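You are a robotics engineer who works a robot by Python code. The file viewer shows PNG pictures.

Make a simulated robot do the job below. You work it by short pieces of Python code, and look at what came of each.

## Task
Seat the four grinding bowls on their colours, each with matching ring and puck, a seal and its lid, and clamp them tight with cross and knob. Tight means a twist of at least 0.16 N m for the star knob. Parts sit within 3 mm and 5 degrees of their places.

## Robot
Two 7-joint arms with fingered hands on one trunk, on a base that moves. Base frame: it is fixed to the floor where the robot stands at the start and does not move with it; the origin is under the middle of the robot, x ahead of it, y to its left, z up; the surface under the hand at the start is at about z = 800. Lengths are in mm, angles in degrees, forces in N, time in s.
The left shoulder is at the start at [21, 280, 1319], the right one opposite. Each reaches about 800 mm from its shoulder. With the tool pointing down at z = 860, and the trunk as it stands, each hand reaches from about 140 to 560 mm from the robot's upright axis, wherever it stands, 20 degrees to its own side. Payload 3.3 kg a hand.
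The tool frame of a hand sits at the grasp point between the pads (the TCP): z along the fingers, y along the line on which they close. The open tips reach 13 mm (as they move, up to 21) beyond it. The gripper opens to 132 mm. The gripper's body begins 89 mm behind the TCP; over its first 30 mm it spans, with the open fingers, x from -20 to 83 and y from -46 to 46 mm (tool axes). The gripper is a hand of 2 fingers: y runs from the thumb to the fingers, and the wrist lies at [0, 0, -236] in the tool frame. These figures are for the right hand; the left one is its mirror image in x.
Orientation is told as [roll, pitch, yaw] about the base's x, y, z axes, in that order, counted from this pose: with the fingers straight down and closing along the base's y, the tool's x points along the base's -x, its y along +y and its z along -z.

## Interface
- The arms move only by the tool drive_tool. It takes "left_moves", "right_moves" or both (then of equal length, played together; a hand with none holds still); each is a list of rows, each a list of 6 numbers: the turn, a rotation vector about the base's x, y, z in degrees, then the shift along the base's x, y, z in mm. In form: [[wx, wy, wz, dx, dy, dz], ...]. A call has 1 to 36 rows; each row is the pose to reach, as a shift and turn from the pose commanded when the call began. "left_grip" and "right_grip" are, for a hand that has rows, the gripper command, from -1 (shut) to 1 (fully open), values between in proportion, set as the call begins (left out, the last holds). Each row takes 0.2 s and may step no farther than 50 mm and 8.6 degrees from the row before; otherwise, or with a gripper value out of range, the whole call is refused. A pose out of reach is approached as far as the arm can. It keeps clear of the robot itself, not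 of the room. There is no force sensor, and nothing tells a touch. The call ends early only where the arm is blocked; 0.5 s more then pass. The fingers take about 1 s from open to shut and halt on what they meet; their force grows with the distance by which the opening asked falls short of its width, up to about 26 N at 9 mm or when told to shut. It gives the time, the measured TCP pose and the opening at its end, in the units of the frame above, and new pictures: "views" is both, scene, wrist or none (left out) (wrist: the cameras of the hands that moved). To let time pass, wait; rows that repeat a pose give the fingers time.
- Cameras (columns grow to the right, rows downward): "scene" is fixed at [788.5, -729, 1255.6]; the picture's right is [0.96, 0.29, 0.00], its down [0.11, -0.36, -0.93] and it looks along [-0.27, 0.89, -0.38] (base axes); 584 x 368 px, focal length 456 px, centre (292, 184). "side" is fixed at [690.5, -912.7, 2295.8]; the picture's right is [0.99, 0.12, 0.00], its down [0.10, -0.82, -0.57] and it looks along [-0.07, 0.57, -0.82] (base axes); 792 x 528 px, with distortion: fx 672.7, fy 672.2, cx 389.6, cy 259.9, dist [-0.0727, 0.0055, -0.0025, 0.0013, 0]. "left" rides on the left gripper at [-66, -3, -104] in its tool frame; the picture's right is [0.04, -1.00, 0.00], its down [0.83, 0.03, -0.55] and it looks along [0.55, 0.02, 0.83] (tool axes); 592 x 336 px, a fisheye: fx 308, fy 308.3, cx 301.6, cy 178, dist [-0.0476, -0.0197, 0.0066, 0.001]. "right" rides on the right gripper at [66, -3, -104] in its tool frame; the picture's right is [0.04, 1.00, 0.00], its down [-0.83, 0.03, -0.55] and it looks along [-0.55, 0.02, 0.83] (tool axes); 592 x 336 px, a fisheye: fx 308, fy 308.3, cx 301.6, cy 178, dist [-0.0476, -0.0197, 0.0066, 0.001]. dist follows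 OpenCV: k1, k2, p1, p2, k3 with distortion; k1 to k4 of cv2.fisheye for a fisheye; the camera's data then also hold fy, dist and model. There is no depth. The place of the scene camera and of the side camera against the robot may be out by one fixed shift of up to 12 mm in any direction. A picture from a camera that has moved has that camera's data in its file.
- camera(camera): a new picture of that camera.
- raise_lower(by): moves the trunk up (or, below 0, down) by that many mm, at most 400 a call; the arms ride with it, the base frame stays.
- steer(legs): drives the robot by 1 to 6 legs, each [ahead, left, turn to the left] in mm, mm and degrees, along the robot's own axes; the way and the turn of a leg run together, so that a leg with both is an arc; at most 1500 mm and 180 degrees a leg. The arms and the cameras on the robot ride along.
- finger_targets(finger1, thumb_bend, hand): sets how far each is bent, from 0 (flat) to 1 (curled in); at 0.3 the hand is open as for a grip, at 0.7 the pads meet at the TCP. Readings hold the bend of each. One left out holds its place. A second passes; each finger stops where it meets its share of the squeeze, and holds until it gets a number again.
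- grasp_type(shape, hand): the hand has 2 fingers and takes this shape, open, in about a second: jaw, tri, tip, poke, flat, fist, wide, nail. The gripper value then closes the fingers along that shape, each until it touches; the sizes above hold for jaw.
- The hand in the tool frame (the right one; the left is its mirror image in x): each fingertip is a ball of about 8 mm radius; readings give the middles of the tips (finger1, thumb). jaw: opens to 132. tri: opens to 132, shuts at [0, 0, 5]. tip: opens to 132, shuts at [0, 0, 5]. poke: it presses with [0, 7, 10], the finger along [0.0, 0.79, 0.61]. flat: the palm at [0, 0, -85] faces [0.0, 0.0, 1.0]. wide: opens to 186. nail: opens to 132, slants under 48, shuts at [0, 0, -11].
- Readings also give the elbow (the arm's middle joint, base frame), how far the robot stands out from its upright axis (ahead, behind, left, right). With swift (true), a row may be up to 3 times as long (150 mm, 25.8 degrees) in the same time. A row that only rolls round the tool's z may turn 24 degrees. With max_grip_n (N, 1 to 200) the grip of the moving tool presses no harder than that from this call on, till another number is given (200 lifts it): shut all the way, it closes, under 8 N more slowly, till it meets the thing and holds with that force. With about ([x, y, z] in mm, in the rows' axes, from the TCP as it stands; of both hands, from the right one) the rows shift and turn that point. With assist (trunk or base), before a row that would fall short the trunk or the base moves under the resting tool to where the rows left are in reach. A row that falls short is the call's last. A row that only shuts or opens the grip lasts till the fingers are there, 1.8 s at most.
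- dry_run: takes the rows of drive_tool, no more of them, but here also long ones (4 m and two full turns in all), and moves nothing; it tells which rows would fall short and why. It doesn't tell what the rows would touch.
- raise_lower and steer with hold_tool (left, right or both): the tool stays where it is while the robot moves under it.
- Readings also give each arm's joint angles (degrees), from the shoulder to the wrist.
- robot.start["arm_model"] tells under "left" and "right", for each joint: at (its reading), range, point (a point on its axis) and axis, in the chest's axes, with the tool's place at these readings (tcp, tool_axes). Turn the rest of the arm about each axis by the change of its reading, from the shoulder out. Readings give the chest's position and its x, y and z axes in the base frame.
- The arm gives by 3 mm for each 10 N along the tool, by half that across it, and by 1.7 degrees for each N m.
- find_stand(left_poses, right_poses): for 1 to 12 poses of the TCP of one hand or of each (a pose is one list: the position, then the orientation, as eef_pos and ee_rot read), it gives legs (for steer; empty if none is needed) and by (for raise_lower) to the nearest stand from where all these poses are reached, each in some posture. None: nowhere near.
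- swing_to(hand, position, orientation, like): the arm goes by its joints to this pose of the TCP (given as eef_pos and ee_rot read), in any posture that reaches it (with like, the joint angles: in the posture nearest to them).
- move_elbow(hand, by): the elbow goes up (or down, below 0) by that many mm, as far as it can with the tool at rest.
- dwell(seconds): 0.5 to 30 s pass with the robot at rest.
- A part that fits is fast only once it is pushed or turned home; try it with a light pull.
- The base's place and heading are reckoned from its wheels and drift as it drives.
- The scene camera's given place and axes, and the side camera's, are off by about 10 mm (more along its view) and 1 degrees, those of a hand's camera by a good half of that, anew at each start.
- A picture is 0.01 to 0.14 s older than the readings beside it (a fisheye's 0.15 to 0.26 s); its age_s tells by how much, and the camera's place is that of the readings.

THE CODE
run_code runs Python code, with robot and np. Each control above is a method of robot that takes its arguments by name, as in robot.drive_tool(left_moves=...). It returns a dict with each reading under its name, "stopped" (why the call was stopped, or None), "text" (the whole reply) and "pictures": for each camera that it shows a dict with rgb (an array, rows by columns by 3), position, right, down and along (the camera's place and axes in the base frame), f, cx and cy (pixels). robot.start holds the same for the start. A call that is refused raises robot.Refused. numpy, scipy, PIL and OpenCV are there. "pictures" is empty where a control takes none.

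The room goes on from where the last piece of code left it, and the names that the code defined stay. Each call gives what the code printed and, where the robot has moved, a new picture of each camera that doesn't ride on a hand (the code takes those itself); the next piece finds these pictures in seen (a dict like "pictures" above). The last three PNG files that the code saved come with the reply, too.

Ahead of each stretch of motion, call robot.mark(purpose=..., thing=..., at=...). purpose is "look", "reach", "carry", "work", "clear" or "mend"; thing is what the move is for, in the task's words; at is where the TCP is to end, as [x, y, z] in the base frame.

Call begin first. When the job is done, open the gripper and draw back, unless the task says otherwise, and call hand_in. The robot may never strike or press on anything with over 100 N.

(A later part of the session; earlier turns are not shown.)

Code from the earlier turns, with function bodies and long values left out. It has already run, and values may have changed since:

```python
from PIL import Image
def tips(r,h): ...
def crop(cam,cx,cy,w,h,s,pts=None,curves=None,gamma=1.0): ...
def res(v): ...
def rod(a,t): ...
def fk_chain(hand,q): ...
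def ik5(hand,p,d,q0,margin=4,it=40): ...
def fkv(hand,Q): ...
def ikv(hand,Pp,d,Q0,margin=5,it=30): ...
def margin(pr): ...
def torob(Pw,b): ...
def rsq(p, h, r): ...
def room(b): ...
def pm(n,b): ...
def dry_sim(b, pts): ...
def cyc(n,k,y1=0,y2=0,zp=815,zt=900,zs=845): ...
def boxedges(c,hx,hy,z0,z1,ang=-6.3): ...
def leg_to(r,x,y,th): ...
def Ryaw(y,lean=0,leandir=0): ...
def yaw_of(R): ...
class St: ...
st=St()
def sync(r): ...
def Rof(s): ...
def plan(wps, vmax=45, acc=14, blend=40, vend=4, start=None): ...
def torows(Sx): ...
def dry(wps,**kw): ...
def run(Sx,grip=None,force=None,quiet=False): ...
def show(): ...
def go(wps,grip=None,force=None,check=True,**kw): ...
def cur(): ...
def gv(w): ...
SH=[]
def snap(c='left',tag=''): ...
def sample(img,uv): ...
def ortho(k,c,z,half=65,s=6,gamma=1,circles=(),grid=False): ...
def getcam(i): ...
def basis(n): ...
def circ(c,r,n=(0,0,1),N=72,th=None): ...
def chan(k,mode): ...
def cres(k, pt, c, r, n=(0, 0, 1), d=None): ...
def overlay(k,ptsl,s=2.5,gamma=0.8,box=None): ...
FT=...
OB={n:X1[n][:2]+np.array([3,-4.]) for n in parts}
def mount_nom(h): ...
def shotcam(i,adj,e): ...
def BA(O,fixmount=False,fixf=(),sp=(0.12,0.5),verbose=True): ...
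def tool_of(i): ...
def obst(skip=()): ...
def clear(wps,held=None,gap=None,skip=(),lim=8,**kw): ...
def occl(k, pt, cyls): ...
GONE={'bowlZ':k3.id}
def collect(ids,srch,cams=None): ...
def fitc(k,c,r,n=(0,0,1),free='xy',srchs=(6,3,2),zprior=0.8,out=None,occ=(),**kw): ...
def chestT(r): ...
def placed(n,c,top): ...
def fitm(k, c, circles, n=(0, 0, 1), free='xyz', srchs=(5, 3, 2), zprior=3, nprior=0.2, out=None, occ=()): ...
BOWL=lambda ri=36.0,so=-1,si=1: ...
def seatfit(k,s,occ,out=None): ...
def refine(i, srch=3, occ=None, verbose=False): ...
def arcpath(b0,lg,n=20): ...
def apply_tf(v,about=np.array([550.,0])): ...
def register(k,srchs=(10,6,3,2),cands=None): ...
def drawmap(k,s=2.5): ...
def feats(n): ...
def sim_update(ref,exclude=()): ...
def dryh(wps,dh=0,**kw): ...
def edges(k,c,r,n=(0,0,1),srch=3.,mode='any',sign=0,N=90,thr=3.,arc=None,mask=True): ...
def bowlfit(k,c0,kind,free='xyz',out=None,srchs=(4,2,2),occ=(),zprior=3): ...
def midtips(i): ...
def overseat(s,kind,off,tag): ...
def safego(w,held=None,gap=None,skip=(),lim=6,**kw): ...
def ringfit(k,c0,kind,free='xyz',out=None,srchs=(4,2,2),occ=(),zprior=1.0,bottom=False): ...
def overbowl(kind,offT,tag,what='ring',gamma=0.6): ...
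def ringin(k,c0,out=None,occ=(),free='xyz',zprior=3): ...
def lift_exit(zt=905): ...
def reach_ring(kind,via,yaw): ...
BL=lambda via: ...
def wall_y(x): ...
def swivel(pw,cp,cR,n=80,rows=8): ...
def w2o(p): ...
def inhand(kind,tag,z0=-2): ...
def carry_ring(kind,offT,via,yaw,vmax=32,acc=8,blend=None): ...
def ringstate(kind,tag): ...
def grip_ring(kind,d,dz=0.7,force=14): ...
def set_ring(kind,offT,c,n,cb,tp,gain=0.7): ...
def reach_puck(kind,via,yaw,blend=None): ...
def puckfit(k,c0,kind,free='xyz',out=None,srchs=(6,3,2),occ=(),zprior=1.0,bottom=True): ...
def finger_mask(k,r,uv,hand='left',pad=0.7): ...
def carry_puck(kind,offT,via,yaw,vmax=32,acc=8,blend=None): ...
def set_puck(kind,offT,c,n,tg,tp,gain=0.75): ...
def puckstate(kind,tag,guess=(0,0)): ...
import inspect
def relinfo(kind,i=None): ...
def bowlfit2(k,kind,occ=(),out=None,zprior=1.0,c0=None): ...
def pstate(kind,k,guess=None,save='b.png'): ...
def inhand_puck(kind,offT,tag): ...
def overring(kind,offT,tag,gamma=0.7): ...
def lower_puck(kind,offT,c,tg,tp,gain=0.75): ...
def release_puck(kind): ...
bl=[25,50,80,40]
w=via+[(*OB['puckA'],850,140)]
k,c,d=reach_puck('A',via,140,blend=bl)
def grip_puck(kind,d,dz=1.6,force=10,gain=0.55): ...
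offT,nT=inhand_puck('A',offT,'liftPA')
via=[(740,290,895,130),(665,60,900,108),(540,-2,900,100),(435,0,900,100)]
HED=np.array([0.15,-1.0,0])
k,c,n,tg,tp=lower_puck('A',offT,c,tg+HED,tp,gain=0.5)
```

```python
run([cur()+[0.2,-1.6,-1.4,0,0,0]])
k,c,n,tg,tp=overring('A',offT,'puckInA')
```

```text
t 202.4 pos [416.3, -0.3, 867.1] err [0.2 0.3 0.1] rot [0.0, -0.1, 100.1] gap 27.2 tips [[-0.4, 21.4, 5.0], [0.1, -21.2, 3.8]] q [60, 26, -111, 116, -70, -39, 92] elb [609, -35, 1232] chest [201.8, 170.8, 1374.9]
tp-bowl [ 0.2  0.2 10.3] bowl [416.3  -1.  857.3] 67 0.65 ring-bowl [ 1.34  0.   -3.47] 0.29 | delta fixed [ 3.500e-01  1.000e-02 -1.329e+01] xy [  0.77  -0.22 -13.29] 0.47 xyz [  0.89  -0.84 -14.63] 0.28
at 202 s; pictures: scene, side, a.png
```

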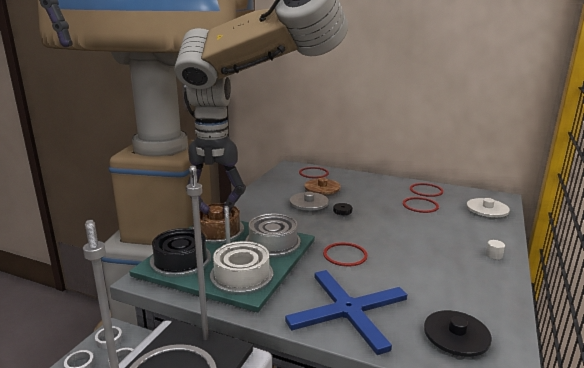

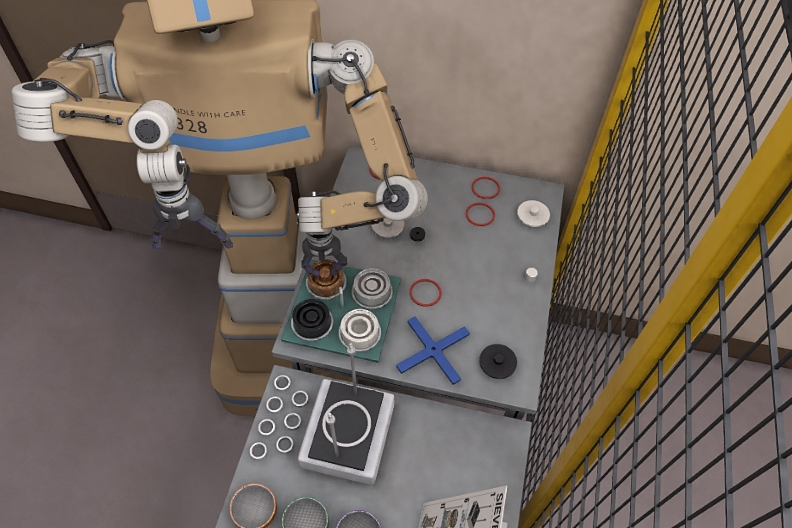

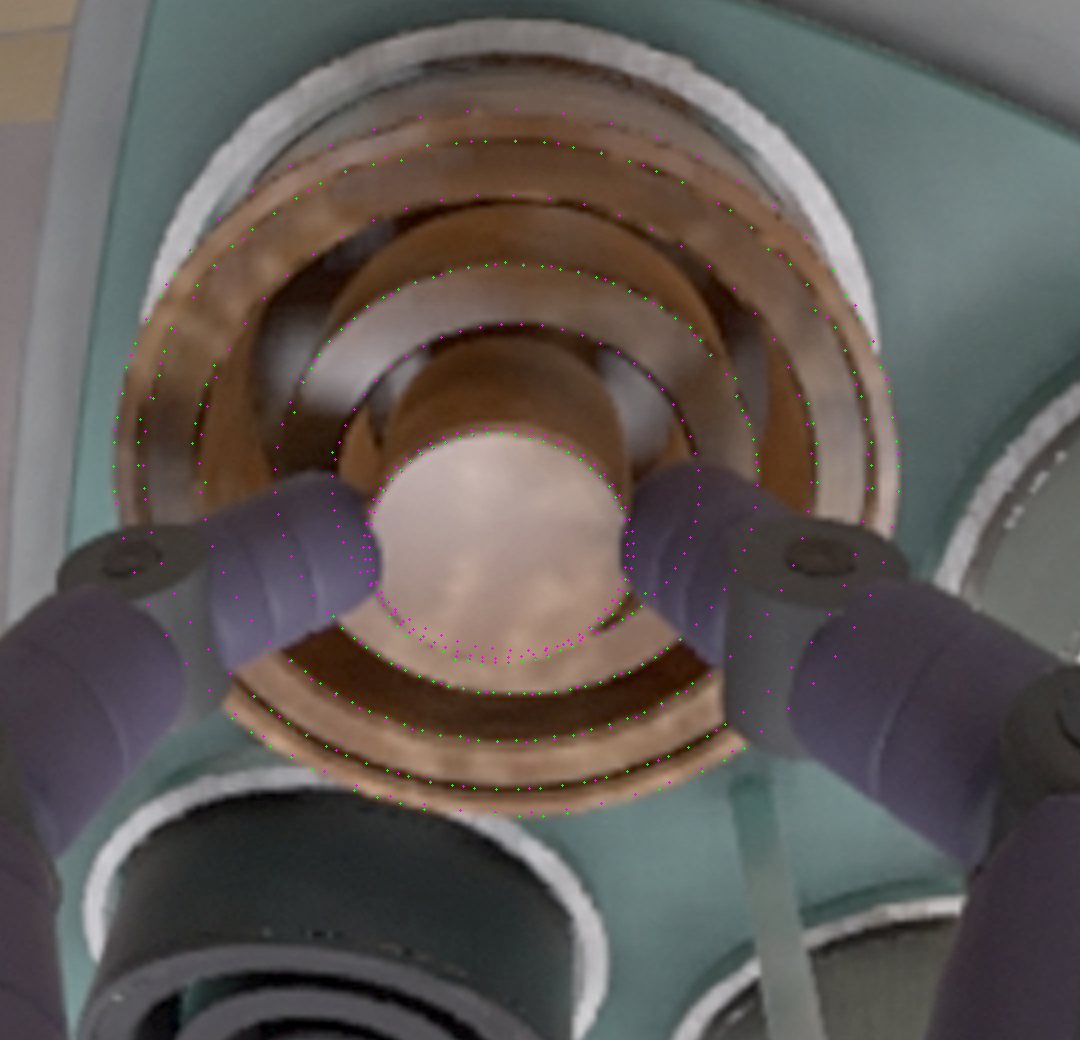

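```python
run([cur()+[0.4,-1.1,-0.4,0,0,0]])
k,c,n,tg,tp=overring('A',offT,'puckInA')
dl=(tg-c)[:2]
if abs(dl[0])<1.2 and 0.2<dl[1]<1.7: release_puck('A')
```

```text
t 202.9 pos [415.8, -0.5, 866.4] err [-0.7  1.2 -0.2] rot [0.0, -0.1, 100.1] gap 27.2 tips [[-0.4, 21.4, 5.0], [0.1, -21.2, 3.8]] q [60, 26, -111, 116, -70, -39, 92] elb [609, -35, 1232] chest [201.8, 170.8, 1374.9]
tp-bowl [ 0.4 -1.5  9.1] bowl [ 4.156e+02 -4.000e-01  8.572e+02] 68 0.65 ring-bowl [ 1.35 -0.06 -3.54] 0.17 | delta fixed [  0.1    1.66 -12.14] xy [  0.58   1.44 -12.14] 0.58 xyz [  0.61   0.88 -13.34] 0.25
t 204.0 pos [415.8, -0.6, 866.6] err [-0.7  1.1 -0. ] rot [0.0, 0.0, 100.1] gap 32.9 tips [[0.1, 23.1, 4.6], [0.3, -23.9, 4.1]] q [60, 26, -111, 116, -70, -39, 92] elb [609, -35, 1232] chest [201.8, 170.8, 1374.9]
bowl [4.1561e+02 7.7000e-01 8.5773e+02] 67 0.75 tp-bowl [ 0.45 -2.71  8.68] ring-bowl [ 1.41 -0.05 -3.53] 0.27 puck-bowl [ 0.21 -1.99 -3.53] 0.4
at 204 s; pictures: scene, side, a.png, b.png
```

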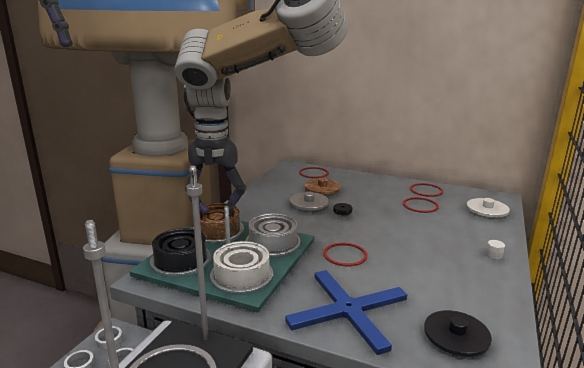

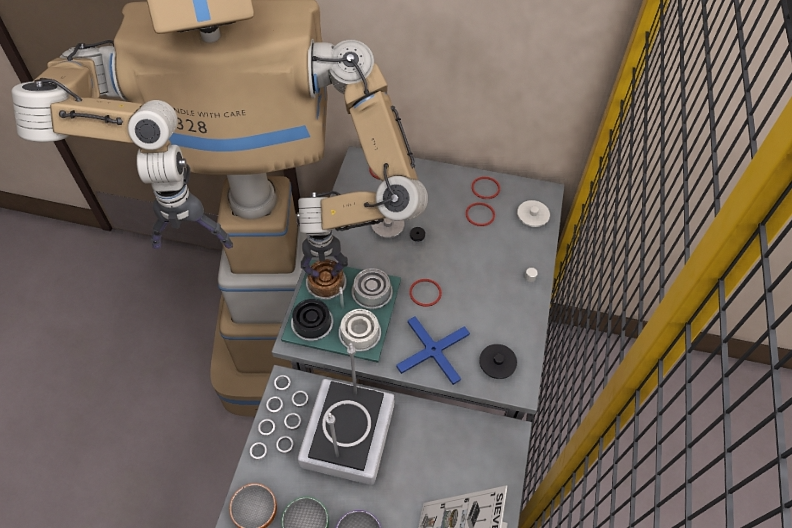

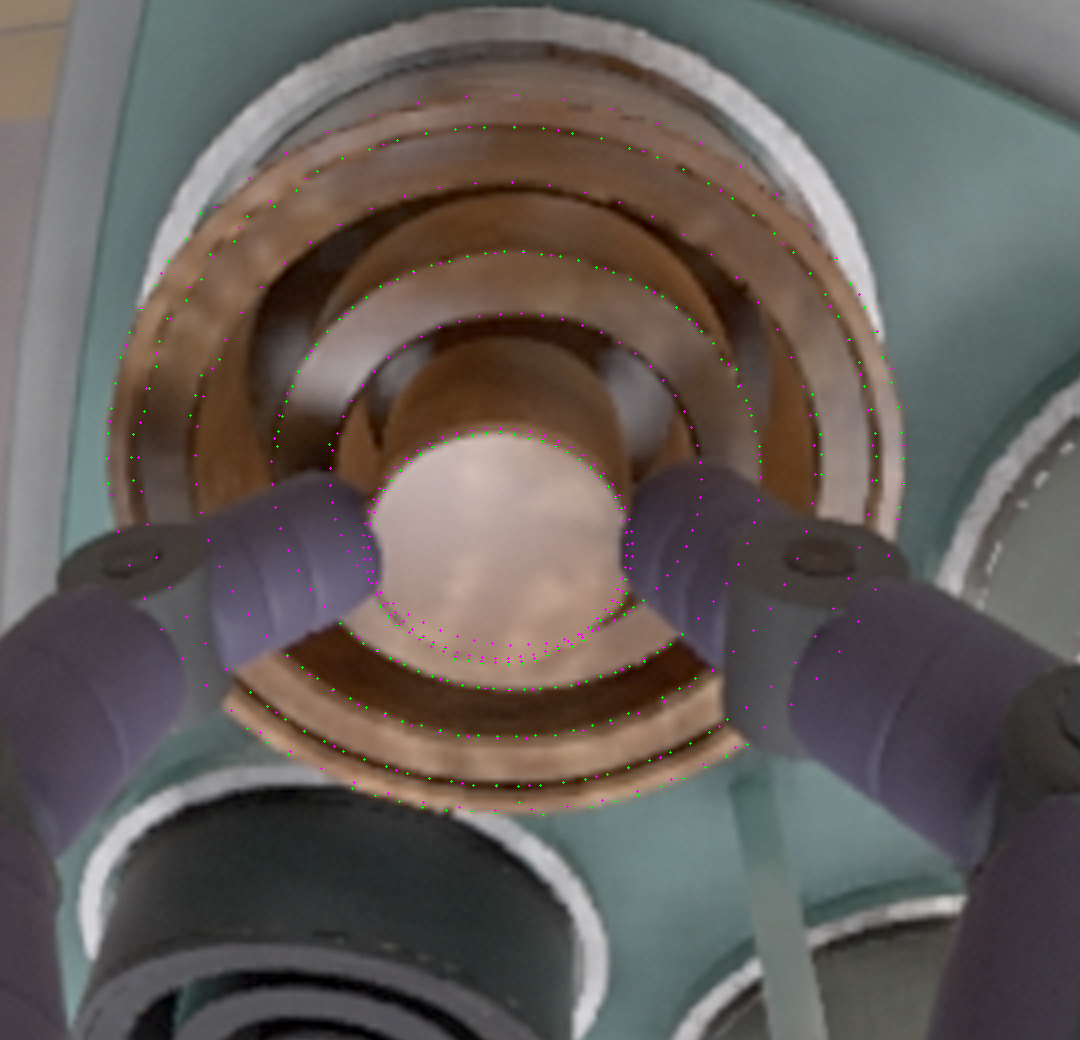

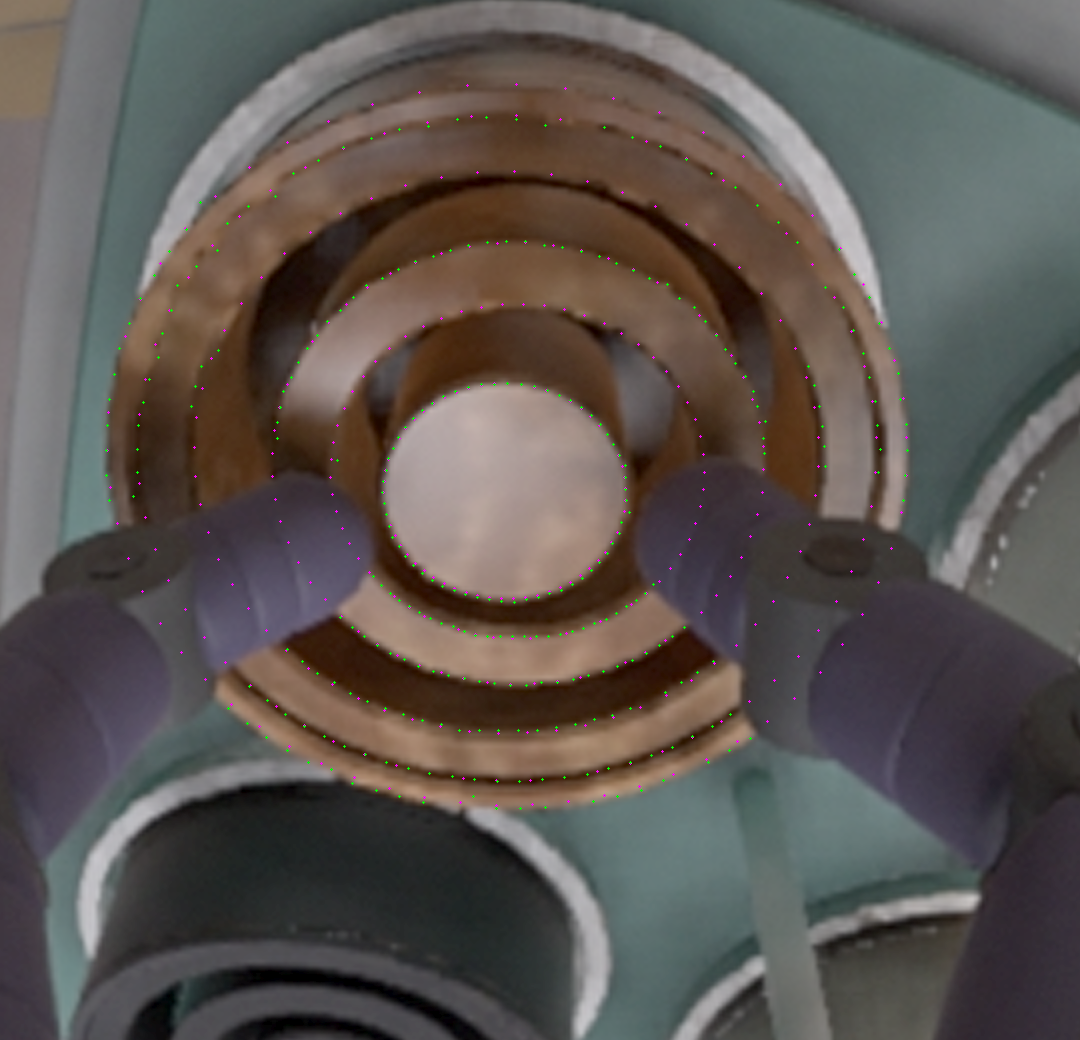

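```python
import time
k=snap(tag='puckRelA2'); pstate('A',k,guess=np.array([0,-2]))
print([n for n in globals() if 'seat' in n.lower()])
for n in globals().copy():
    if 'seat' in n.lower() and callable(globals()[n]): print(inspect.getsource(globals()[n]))
```

```text
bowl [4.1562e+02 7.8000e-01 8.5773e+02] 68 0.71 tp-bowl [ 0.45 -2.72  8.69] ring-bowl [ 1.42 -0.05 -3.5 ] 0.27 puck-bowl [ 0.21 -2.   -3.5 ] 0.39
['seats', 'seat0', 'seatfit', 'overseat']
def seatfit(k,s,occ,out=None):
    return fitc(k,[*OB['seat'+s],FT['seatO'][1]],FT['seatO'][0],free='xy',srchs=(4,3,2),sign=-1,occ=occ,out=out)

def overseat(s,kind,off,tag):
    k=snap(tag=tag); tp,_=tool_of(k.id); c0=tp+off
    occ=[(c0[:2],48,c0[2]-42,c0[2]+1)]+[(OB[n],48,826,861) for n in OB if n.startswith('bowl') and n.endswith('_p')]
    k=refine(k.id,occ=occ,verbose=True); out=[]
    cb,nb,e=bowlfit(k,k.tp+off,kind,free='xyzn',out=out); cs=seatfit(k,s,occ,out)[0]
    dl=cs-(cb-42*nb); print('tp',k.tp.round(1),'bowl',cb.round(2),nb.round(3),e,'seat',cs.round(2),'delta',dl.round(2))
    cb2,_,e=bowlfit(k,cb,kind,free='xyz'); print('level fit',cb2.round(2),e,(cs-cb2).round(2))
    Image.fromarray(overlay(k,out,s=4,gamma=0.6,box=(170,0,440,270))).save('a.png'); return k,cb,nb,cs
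at 204 s; pictures: b.png
```

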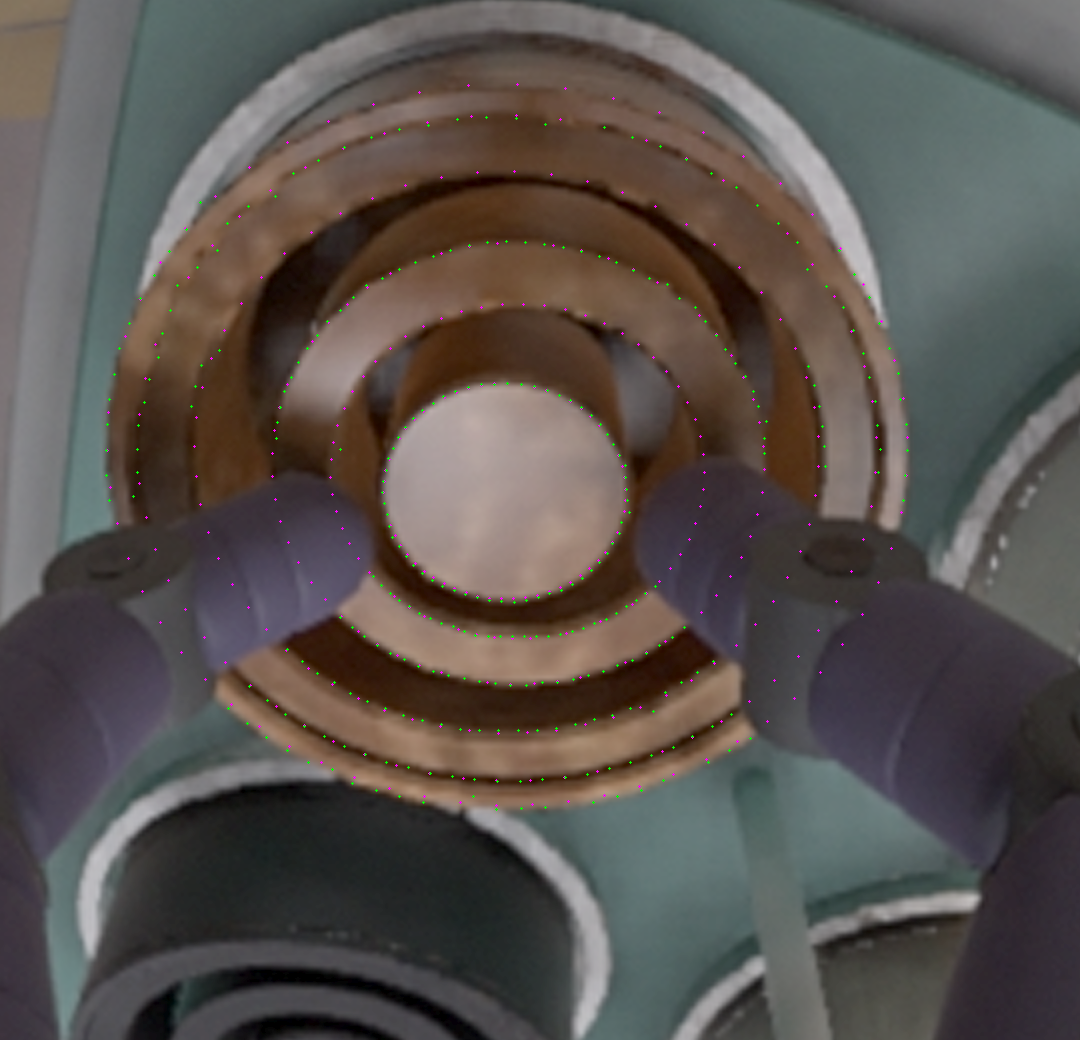

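```python
print(FT['seatO'])
for kind,tags in [('A',['puckRelA2','puckOverA']),('N',['puckRelN','N done','N nudge2']),('S',['S nudge7','S nudge2','S nudge6'])]:
    for tg_ in tags:
        i=[j for j,s in enumerate(SH) if s['tag']==tg_][-1]; k=getcam(i)
        cb,sc,eb=bowlfit2(k,kind); occ=[(cb[:2],46.5,cb[2]-33,cb[2]+1)]
        cs=fitc(k,[*cb[:2],cb[2]-858.3+FT['seatO'][1]],FT['seatO'][0],free='xy',srchs=(4,3,2),sign=-1,occ=occ)
        print(kind,tg_,'bowl-seat',(cb-cs[0]).round(2),cs[1:])
```

```text
e+01] (np.float64(52.79338969117386), array([0., 0., 1.]), array([[378.73812019, 113.28299098],
       [378.41902727, 108.08230392],
       [377.5794076 , 102.88423189],
       [376.60934692,  97.63045156],
       [374.86581749,  92.51524262],
       [372.85409686,  87.42803225],
       [370.26972929,  82.52937209],
       [367.58477526,  77.58888155],
       [364.24116197,  72.97585478],
       [360.49434697,  68.59182052],
       [356.52167045,  64.30437952],
       [351.96020269,  60.54062611],
       [347.39776688,  56.65140667],
       [342.32644475,  53.33184644],
       [336.95646724,  50.39709204],
       [331.38282608,  47.73636436],
       [325.54089131,  45.59576475],
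       [319.60569354,  43.55253711],
       [313.35513413,  42.72499983],
       [307.14815456,  41.64163966],
       [300.84781601,  41.3245361 ],
       [294.53132563,  41.07117845],
       [288.26310975,  41.76603894],
       [281.99342152,  42.37567636],
       [276.00991837,  44.24395138],
       [270.08411767,  46.04838602],
       [264.35251095,  48.27024991],
       [259.01627842,  51.20082348],
       [253.62606296,  53.89941829],
       [248.79053576,  57.38170997],
       [244.16333213,  61.01123089],
       [239.94476067,  65.00040555],
       [235.95148746,  69.1157168 ],
       [232.45665357,  73.56849302],
       [229.27374362,  78.15975594],
       [226.65550552,  83.00992252],
       [223.86635308,  87.72501246],
       [222.25458087,  92.88293143],
       [220.70647011,  97.97281282],
       [219.66035554, 103.12927129],
       [218.86543629, 108.27952713]]), 0.2737419283474572)
N N nudge2 bowl-seat [ 0.08  0.61 34.91] (np.float64(52.79338969117386), array([0., 0., 1.]), array([[387.47624235, 145.45650548],
       [387.41831264, 139.8152161 ],
       [387.14696489, 134.12623915],
       [386.69802162, 128.35288108],
       [385.30503216, 122.65200236],
       [383.75283576, 116.89985714],
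       [381.44044916, 111.30710862],
       [378.75286489, 105.77957802],
       [375.58806211, 100.3889517 ],
       [372.00883957,  95.12814667],
       [367.79798184,  90.2146407 ],
       [363.3395612 ,  85.37293808],
       [358.23959604,  81.04554032],
       [353.0160125 ,  76.6884267 ],
       [347.15799266,  73.04197439],
       [341.11497276,  69.52272241],
       [334.76092131,  66.3780578 ],
       [327.97926393,  64.08880853],
       [321.14679816,  61.73355944],
       [313.9973425 ,  60.43304137],
       [306.80369107,  59.21271969],
       [299.49989047,  59.04772247],
       [292.19940785,  58.781119  ],
       [284.9474539 ,  59.46930622],
       [277.83404969,  60.81019755],
       [270.89145132,  62.60605059],
       [263.9532346 ,  64.26295097],
       [257.44405097,  66.97585612],
       [251.21857862,  70.0778676 ],
       [245.40554063,  73.70190898],
       [239.95453106,  77.65051496],
       [234.715033  ,  81.69917492],
       [229.81609437,  86.01157437],
       [225.4630303 ,  90.73158297],
       [221.6192797 ,  95.73609389],
       [218.38659156, 101.0213082 ],
       [215.33914016, 106.29250244],
       [212.92296045, 111.77534468],
       [210.74107353, 117.26865052],
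       [209.13364949, 122.87733512],
       [208.12828612, 128.54698281],
       [207.29462681, 134.18878512]]), 0.17553634669783982)
S S nudge7 bowl-seat [-2.000e-02  1.790e+00  3.491e+01] (np.float64(52.79338969117386), array([0., 0., 1.]), array([[386.16310995, 128.10937018],
       [386.01989945, 122.48261186],
       [385.04074078, 116.8745533 ],
       [383.92856765, 111.22026428],
       [382.14805565, 105.65628869],
       [380.30865506,  99.99835408],
       [377.61377357,  94.5945266 ],
       [374.52238778,  89.3011439 ],
       [370.93849361,  84.21145062],
       [366.98028317,  79.28018185],
       [362.72093096,  74.45359237],
       [357.72148821,  70.25348534],
       [352.48096605,  66.22687668],
       [346.92406234,  62.48871505],
       [341.06062446,  59.07511649],
       [334.72343484,  56.46973783],
       [328.48078068,  53.39731011],
       [321.80829843,  51.26973422],
       [314.88258007,  50.01990267],
       [307.93951277,  48.65737299],
       [300.85922493,  48.51369809],
       [293.78894123,  48.3369443 ],
       [286.75804883,  48.9449598 ],
       [279.80757927,  49.97580977],
       [273.0831629 ,  51.84280921],
       [266.56085936,  54.0974328 ],
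       [260.1341783 ,  56.42124564],
       [254.05476092,  59.38059725],
       [248.4596458 ,  63.01581714],
       [243.14791025,  66.85999122],
       [237.89879244,  70.65172289],
       [233.44903633,  75.21875787],
       [229.10284856,  79.73626871],
       [225.41277693,  84.6810822 ],
       [221.75033674,  89.54939583],
       [219.08926768,  94.92253265],
       [216.53975772, 100.23727283],
       [214.66851351, 105.73692543],
       [213.13183792, 111.2514108 ],
       [211.77640102, 116.75757402]]), 0.3899107347690622)
S S nudge2 bowl-seat [ 0.09  1.78 34.91] (np.float64(52.79338969117386), array([0., 0., 1.]), array([[387.89826723, 115.74506564],
       [387.09638553, 109.72631151],
       [385.92888131, 103.67915179],
       [383.89855929,  97.77838403],
       [381.83373169,  91.79246012],
       [379.07987551,  85.98049033],
       [375.78469659,  80.34404409],
       [372.01529153,  74.89322847],
       [367.67603397,  69.75933183],
       [363.1395323 ,  64.65715818],
       [357.95578282,  60.06666442],
       [352.55194935,  55.57546356],
       [346.5416545 ,  51.77434765],
       [340.39712522,  48.02079006],
       [333.72447715,  45.14099112],
       [326.94694662,  42.35067371],
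       [319.92819266,  40.02173846],
       [312.61060174,  38.75121943],
       [305.27513459,  37.46335305],
       [297.83258943,  36.95079134],
       [290.37896996,  37.02825413],
       [282.9841944 ,  37.74763665],
       [275.61529154,  38.56246955],
       [268.47708503,  40.38219623],
       [261.63319931,  42.91239391],
       [254.96493603,  45.64120613],
       [248.70122644,  49.02379581],
       [242.65762432,  52.5891004 ],
       [236.89418713,  56.43822299],
       [231.47873695,  60.62713226],
       [226.71392666,  65.40255712],
       [222.2441352 ,  70.31031129],
       [218.28468629,  75.51243125],
       [214.70426446,  80.8664575 ],
       [211.58545318,  86.39939015],
       [209.0572349 ,  92.12692433],
       [206.83885565,  97.89526694],
       [205.17029409, 103.76893385]]), 0.30545884571526793)
S S nudge6 bowl-seat [-0.1   1.82 34.91] (np.float64(52.79338969117386), array([0., 0., 1.]), array([[387.37200504, 137.22274033],
       [387.0618311 , 131.47535685],
       [386.65238424, 125.63675933],
       [385.49039158, 119.81202078],
       [383.7339178 , 114.04519029],
       [381.58454726, 108.30996005],
       [378.88484135, 102.69804852],
       [375.79845292,  97.1611317 ],
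       [372.01831304,  91.93885727],
       [367.94114864,  86.80633954],
       [363.67759744,  81.63183464],
       [358.32593407,  77.42121845],
       [353.07775038,  72.93271129],
       [347.26870314,  69.00564303],
       [341.25684445,  65.15987778],
       [334.54385706,  62.51834727],
       [327.74239888,  59.98935254],
       [320.76476201,  57.77599947],
       [313.59687719,  56.03544313],
       [306.31215772,  54.49843744],
       [298.86999549,  54.1266013 ],
       [291.43196863,  54.24616537],
       [284.08491289,  55.20774824],
       [276.73336485,  55.88997677],
       [269.63443842,  57.7081338 ],
       [262.81223368,  60.15949748],
       [256.27890658,  63.05992556],
       [249.8493675 ,  65.9602615 ],
       [243.89260372,  69.55358608],
       [238.44893721,  73.69854101],
       [232.88634289,  77.52868074],
       [228.40411965,  82.42558477],
       [223.75307474,  86.99023085],
       [220.03576163,  92.2024095 ],
       [216.5422815 ,  97.42272706],
       [213.51869928, 102.81373736],
       [211.09084349, 108.38853204],
       [209.18976271, 114.05870425],
       [207.65869247, 119.74516313],
       [206.3001434 , 125.41587246]]), 0.48190724188732537)
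at 204 s; pictures: none, as the robot has not moved
```

```python
np.set_printoptions(suppress=True)
for kind,tags in [('A',['puckRelA2','puckOverA']),('N',['puckRelN','N done','N nudge2']),('S',['S nudge7','S nudge2','S nudge6'])]:
    for tg_ in tags:
        i=[j for j,s in enumerate(SH) if s['tag']==tg_][-1]; k=getcam(i)
        cb,sc,eb=bowlfit2(k,kind); occ=[(cb[:2],46.5,cb[2]-33,cb[2]+1)]
        cs=fitc(k,[*cb[:2],cb[2]-858.3+FT['seatO'][1]],FT['seatO'][0],free='xy',srchs=(4,3,2),sign=-1,occ=occ)
        print(kind,tg_,'bowl-seat',(cb-cs[0]).round(2),round(cs[-1],2))
```

```text
A puckRelA2 bowl-seat [ 0.26  0.5  34.91] 0.19
A puckOverA bowl-seat [ 0.12  0.53 34.91] 0.22
N puckRelN bowl-seat [ 0.18  0.89 34.91] 0.16
N N done bowl-seat [-0.03  0.98 34.91] 0.27
N N nudge2 bowl-seat [ 0.08  0.61 34.91] 0.18
S S nudge7 bowl-seat [-0.02  1.79 34.91] 0.39
S S nudge2 bowl-seat [ 0.09  1.78 34.91] 0.31
S S nudge6 bowl-seat [-0.1   1.82 34.91] 0.48
at 204 s; pictures: none, as the robot has not moved
```

```python
p=OB['puckZ']
for yaw in (100,115,130):
    w=lift_exit(898)+[(540,0,905,100),(800,50,922,yaw),(*p,922,yaw)]
    print(yaw,dry(w,blend=[20,60,60]),clear(w,gap=44,skip=['bowlA_p'],blend=[20,60,60]), dry(w+[(*p,897,yaw)],blend=[20,60,60,0]))
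```

```text
100 every row is in reach True every row is in reach
115 every row is in reach True every row is in reach
130 every row is in reach True every row is in reach
at 204 s; pictures: scene, side
```

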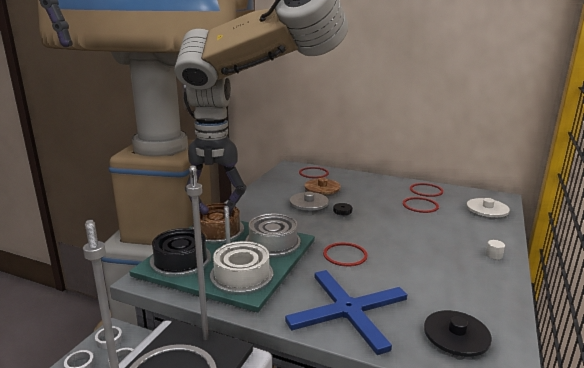

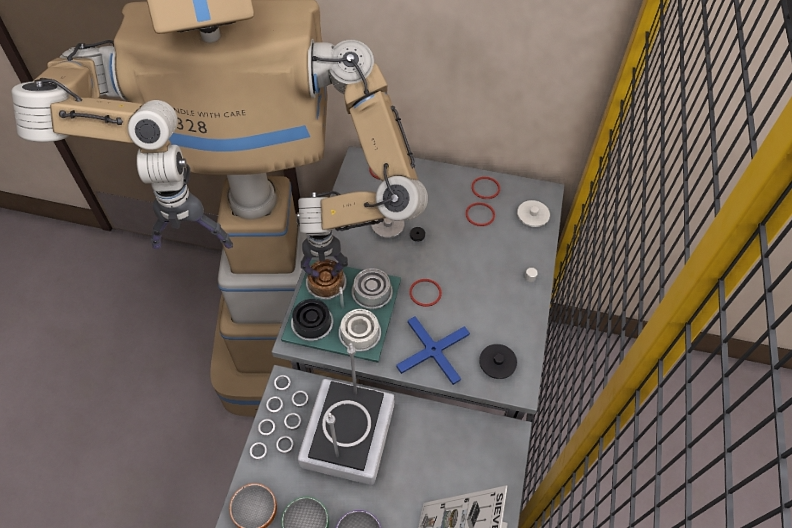

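```python
def snapS(tag,wait=0.35):
    time.sleep(wait); return snap(tag=tag)
robot.mark(purpose='reach',thing='zirconia puck',at=[*p,829])
w=lift_exit(898)+[(540,0,905,100),(800,50,930,105),(*p,935,105)]
safego(w,gap=44,skip=['bowlA_p'],blend=[20,60,60])
r=robot.raise_lower(by=-85); sync(r); st.yaw=105.; st.tilt=np.zeros(2); show(); print(r['stopped'])
k=snapS('hoverPZ'); tp,tR=tool_of(k.id); out=[]
c,nn,e=puckfit(k,[*p,828.3],'Z',out=out,srchs=(10,5,3,2),free='xy',bottom=False); d=c-tp; print('puck',c.round(2),e,'d',d.round(2))
Image.fromarray(overlay(k,out,s=2.5,gamma=0.9)).save('a.png')
```

```text
t 208.5 pos [948.7, 76.8, 933.8] err [-2.2 -2.4 -1.2] rot [-0.1, 0.2, 104.9] gap 31.4 tips [[-0.1, 23.2, 5.2], [0.0, -24.1, 4.4]] q [63, 81, -109, 45, -51, 27, -16] elb [771, 153, 1335] chest [206.0, 172.5, 1376.1]
t 210.2 pos [950.9, 79.9, 850.5] err [0. 0. 0.] rot [0.2, -0.1, 105.0] gap 31.4 tips [[-0.1, 23.2, 5.2], [0.0, -24.1, 4.4]] q [47, 78, -83, 38, -60, 22, -26] elb [765, 149, 1238] chest [204.0, 172.2, 1292.1]
None
puck [950.12  78.13 828.3 ] 1.11 d [ -0.16  -0.86 -23.22]
at 210 s; pictures: scene, side, a.png
```

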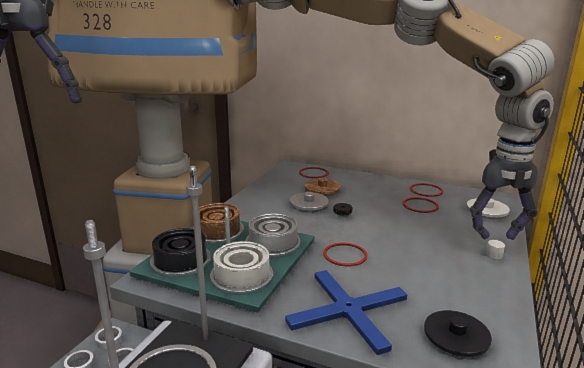

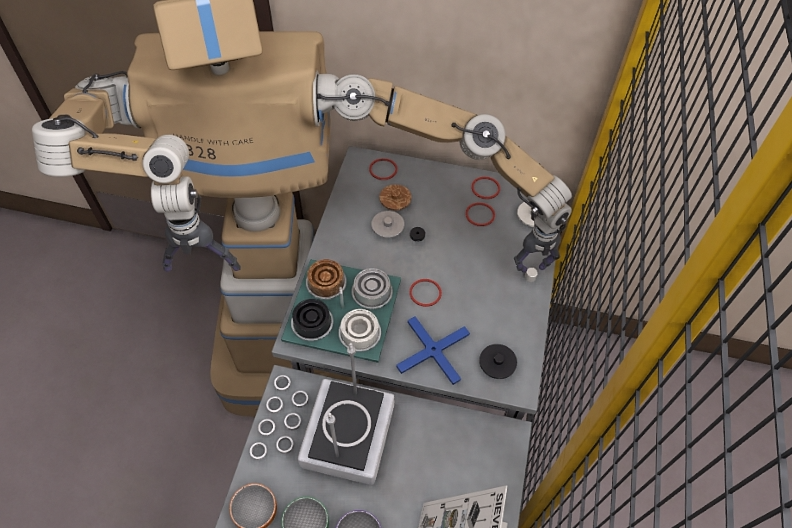

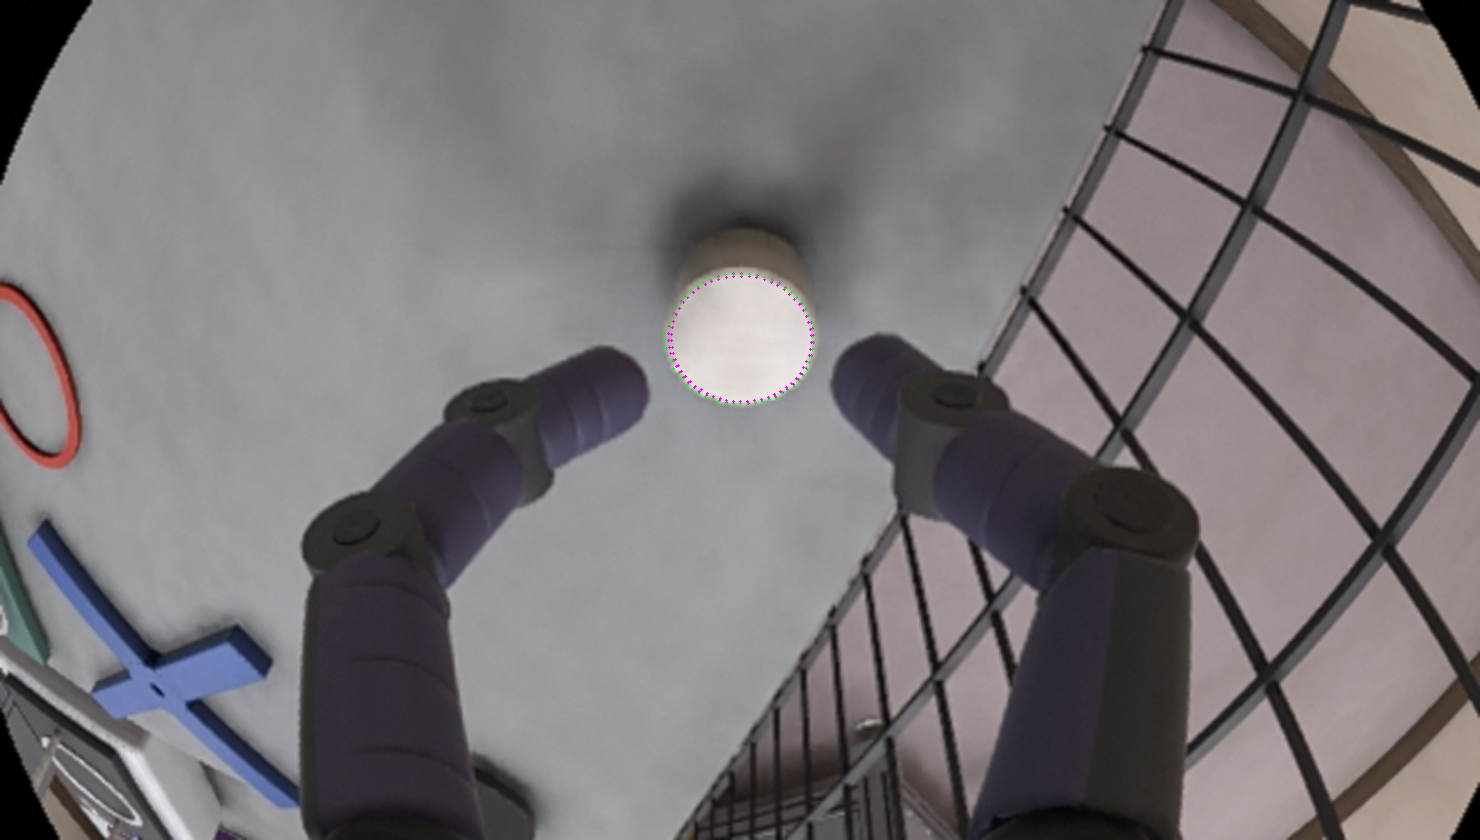

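```python
c,nn,e=puckfit(k,c,'Z',srchs=(3,2),free='xyz',zprior=3); print(c.round(2),e,(c-tp).round(2))
def grip_puck(kind,d,dz=1.2,force=10,gain=0.6):
    n='puck'+kind; t=st.p[:2]+gain*d[:2]; z=st.p[2]+d[2]+dz; y=st.yaw
    go([(*t,z+10,y),(*t,z,y)],vmax=8,acc=4,vend=3,grip=gv(42))
    k=snapS('atP'+kind); tp,tR=tool_of(k.id); out=[]
    c,nn,e=puckfit(k,[*tp[:2],828.3],kind,out=out,free='xyz',zprior=0.8,srchs=(8,4,2)); o_=tR.T@(c-tp); print('  at puck',o_.round(2),e)
    if abs(o_[0])>1.8 or abs(o_[1])>2.5 or not -2.5<o_[2]<2.2:
        assert np.linalg.norm(o_)<7
        run([cur()+[*(0.7*(c-tp)[:2]),-0.7*(o_[2]-0.5),0,0,0]])
    run([cur()],grip=-1,force=force)
    k=snap(tag='gripP'+kind); GONE[n]=k.id; del OB[n]; tp,tR=tool_of(k.id); out2=[]
    c,nn,e=puckfit(k,[*tp[:2],828.3],kind,out=out2,free='xyz',zprior=0.8,srchs=(6,3,2)); o_=tR.T@(c-tp); print('  in hand',o_.round(2),e)
    assert 18<st.r['left_finger_gap']<30
    return o_
offT=grip_puck('Z',np.r_[d[:2],-22.3],force=12)
robot.mark(purpose='carry',thing='zirconia puck',at=[*st.p[:2],850])
go([(*st.p[:2],850,st.yaw)],vmax=12,acc=4)
offT,nT=inhand_puck('Z',offT,'liftPZ')
```

```text
[949.76  79.61 831.26] 0.33 [ -0.52   0.62 -20.26]
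t 212.1 pos [950.5, 79.8, 828.9] err [-0.3  0.4 -0.5] rot [0.2, -0.1, 105.0] gap 41.0 tips [[0.4, 28.2, 4.7], [0.1, -29.0, 5.3]] q [44, 74, -85, 31, -57, 26, -27] elb [763, 139, 1217] chest [204.2, 171.8, 1292.1]
  at puck [ 0.36 -0.06 -1.86] 0.33
t 213.3 pos [950.2, 79.5, 828.4] err [-0.6  0.1 -1. ] rot [0.2, -0.1, 105.0] gap 25.0 tips [[-0.3, 21.4, 5.1], [-0.3, -19.1, 5.8]] q [44, 74, -85, 31, -57, 26, -27] elb [763, 139, 1217] chest [204.4, 171.8, 1292.0]
  in hand [ 1.13  1.57 -0.74] 0.27
t 214.4 pos [949.9, 79.4, 849.8] err [-0.9  0.  -0.2] rot [0.1, -0.1, 105.0] gap 24.9 tips [[-0.3, 21.4, 5.1], [-0.3, -19.1, 5.8]] q [46, 79, -81, 39, -60, 22, -26] elb [767, 154, 1238] chest [204.3, 172.0, 1292.1]
in hand [ 1.42  1.81 -0.64] [-0.004 -0.003  1.   ] 0.21
at 214 s; pictures: scene, side, a.png
```

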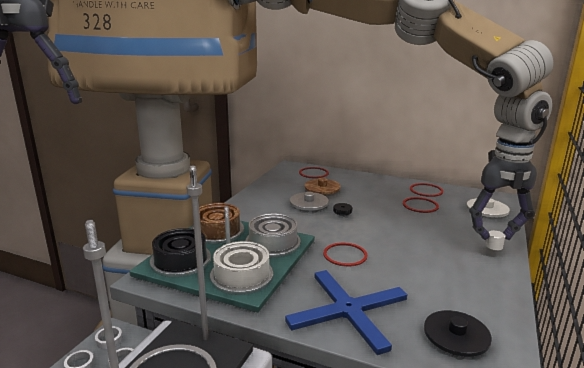

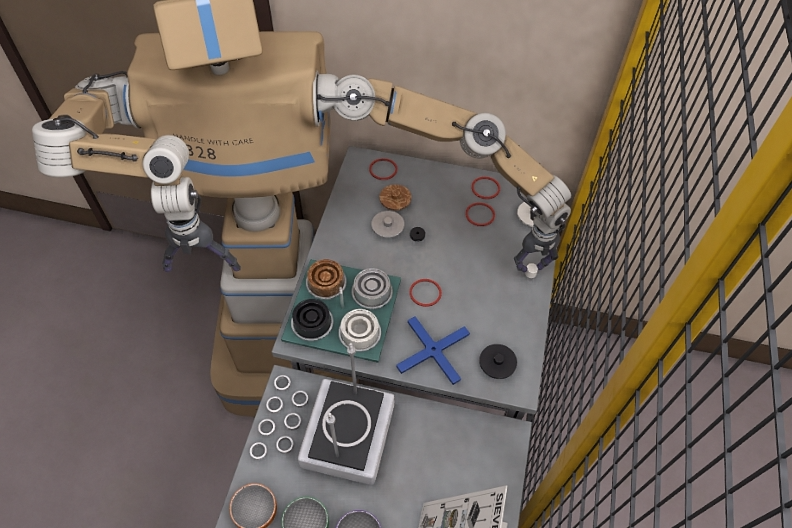

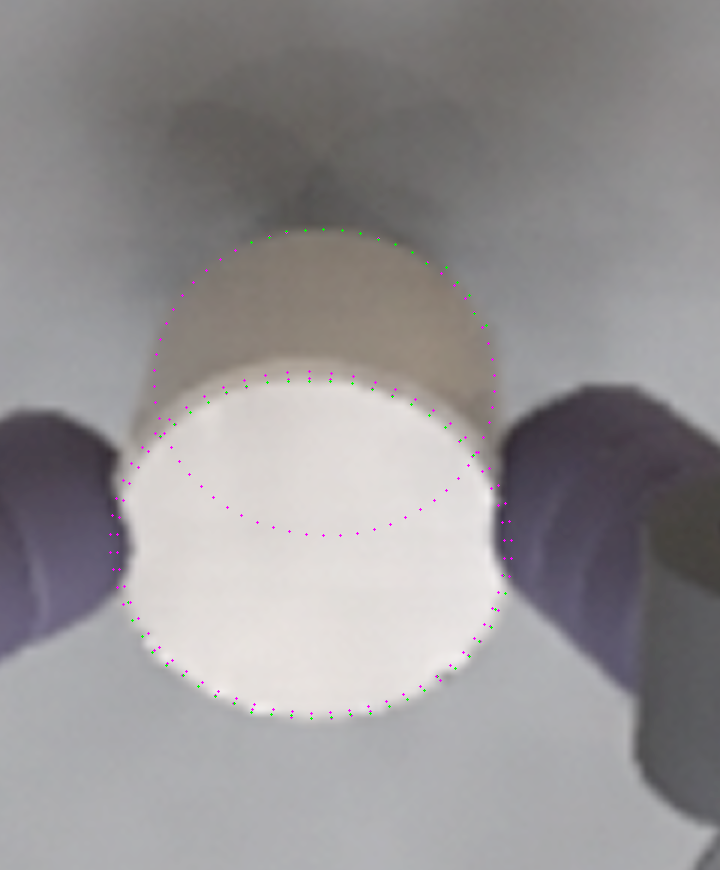

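```python
_snap0=snap
def snap(c='left',tag='',wait=0.3):
    if wait: time.sleep(wait)
    return _snap0(c,tag)
snapS=lambda tag: snap(tag=tag)
via=[(900,50,895,105),(620,-95,900,100),(540,-131,900,100)]
k,c,n,tg,tp=carry_puck('Z',offT,via,100,vmax=38,acc=9,blend=[40,50,20])
k,c,n,tg,tp=lower_puck('Z',offT,c,tg+[0,-0.6,0],tp,gain=0.6)
```

```text
t 218.9 pos [520.7, -137.4, 878.0] err [-1.8 -0.3 -1. ] rot [-0.1, 0.1, 100.2] gap 24.4 tips [[-0.3, 21.4, 5.1], [-0.2, -17.8, 5.5]] q [82, 41, -104, 106, -73, -12, 68] elb [678, -30, 1250] chest [203.4, 167.8, 1288.7]
tp-bowl [-1.8  2.  20.6] bowl [ 523.1 -140.7  857.9] 70 0.49 ring-bowl [-0.61  0.18 -4.06] 0.43 | delta fixed [  3.15  -0.24 -25.3 ] xy [  3.31   0.2  -25.3 ] 0.3 xyz [  3.3    0.07 -25.52] 0.29
t 219.8 pos [524.2, -137.2, 867.0] err [-0.3  0.3 -0.3] rot [-0.1, 0.1, 100.2] gap 24.4 tips [[-0.3, 21.4, 5.1], [-0.2, -17.8, 5.5]] q [81, 41, -105, 104, -71, -12, 66] elb [674, -28, 1243] chest [203.4, 167.8, 1288.7]
tp-bowl [ 3.7  1.3 10.5] bowl [ 520.2 -139.6  856.1] 65 0.45 ring-bowl [-0.71  0.3  -4.02] 0.29 | delta fixed [ -2.33   0.5  -15.14] xy [ -2.21   0.89 -15.14] 0.45 xyz [ -2.21   1.21 -14.5 ] 0.37
at 220 s; pictures: scene, side, a.png
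```

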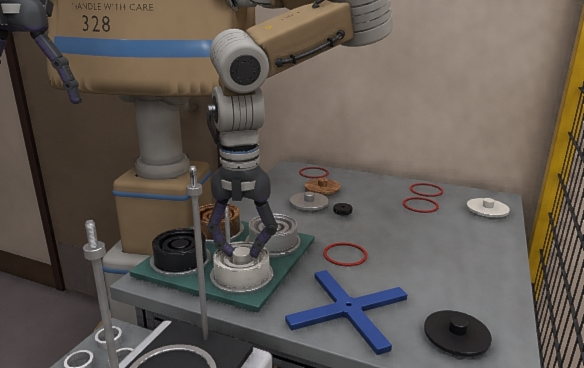

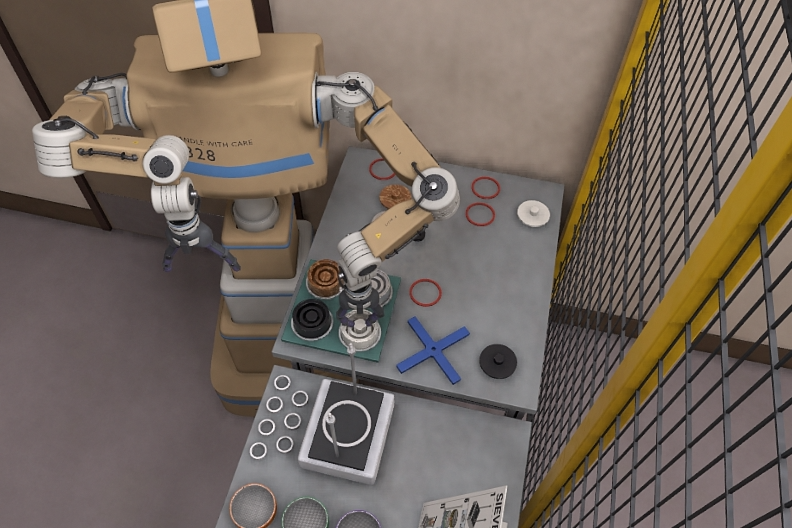

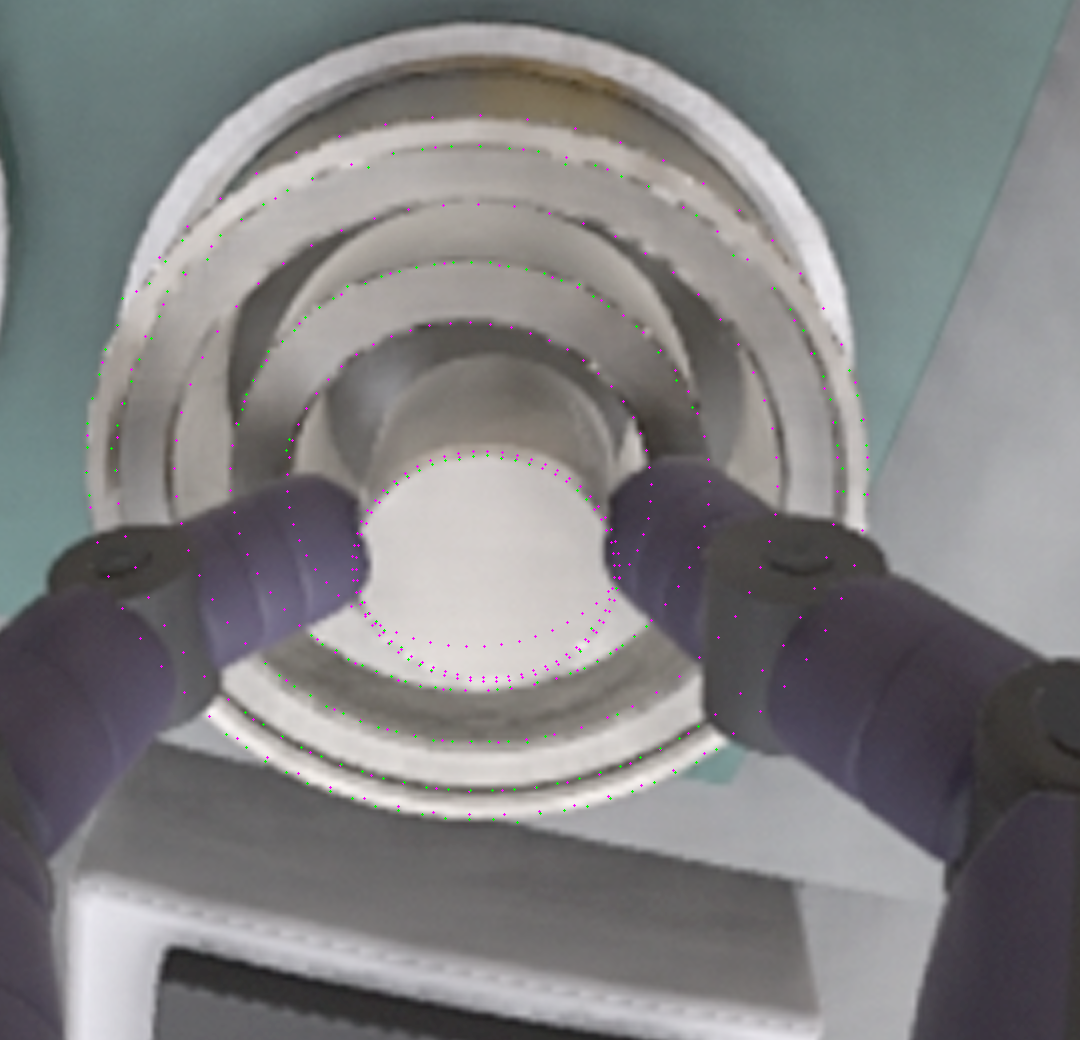

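```python
run([cur()+[-1.5,0,-0.8,0,0,0]])
k,c,n,tg,tp=overring('Z',offT,'puckInZ')
dl=(tg-c)[:2]
if abs(dl[0])<0.9 and -0.1<dl[1]<1.3: release_puck('Z')
```

```text
t 220.3 pos [523.5, -139.1, 865.2] err [ 0.5 -1.6 -1.3] rot [-0.1, 0.1, 100.2] gap 24.4 tips [[-0.3, 21.4, 5.1], [-0.2, -17.8, 5.5]] q [81, 41, -105, 104, -71, -13, 66] elb [676, -29, 1242] chest [203.4, 167.8, 1288.7]
tp-bowl [2.2 2.2 8.1] bowl [ 519.5 -139.2  858.4] 67 0.46 ring-bowl [-0.99  0.32 -4.09] 0.34 | delta fixed [ -0.96  -0.37 -12.87] xy [ -0.9    0.04 -12.87] 0.42 xyz [ -0.9    0.05 -12.85] 0.42
at 220 s; pictures: scene, side, a.png
```

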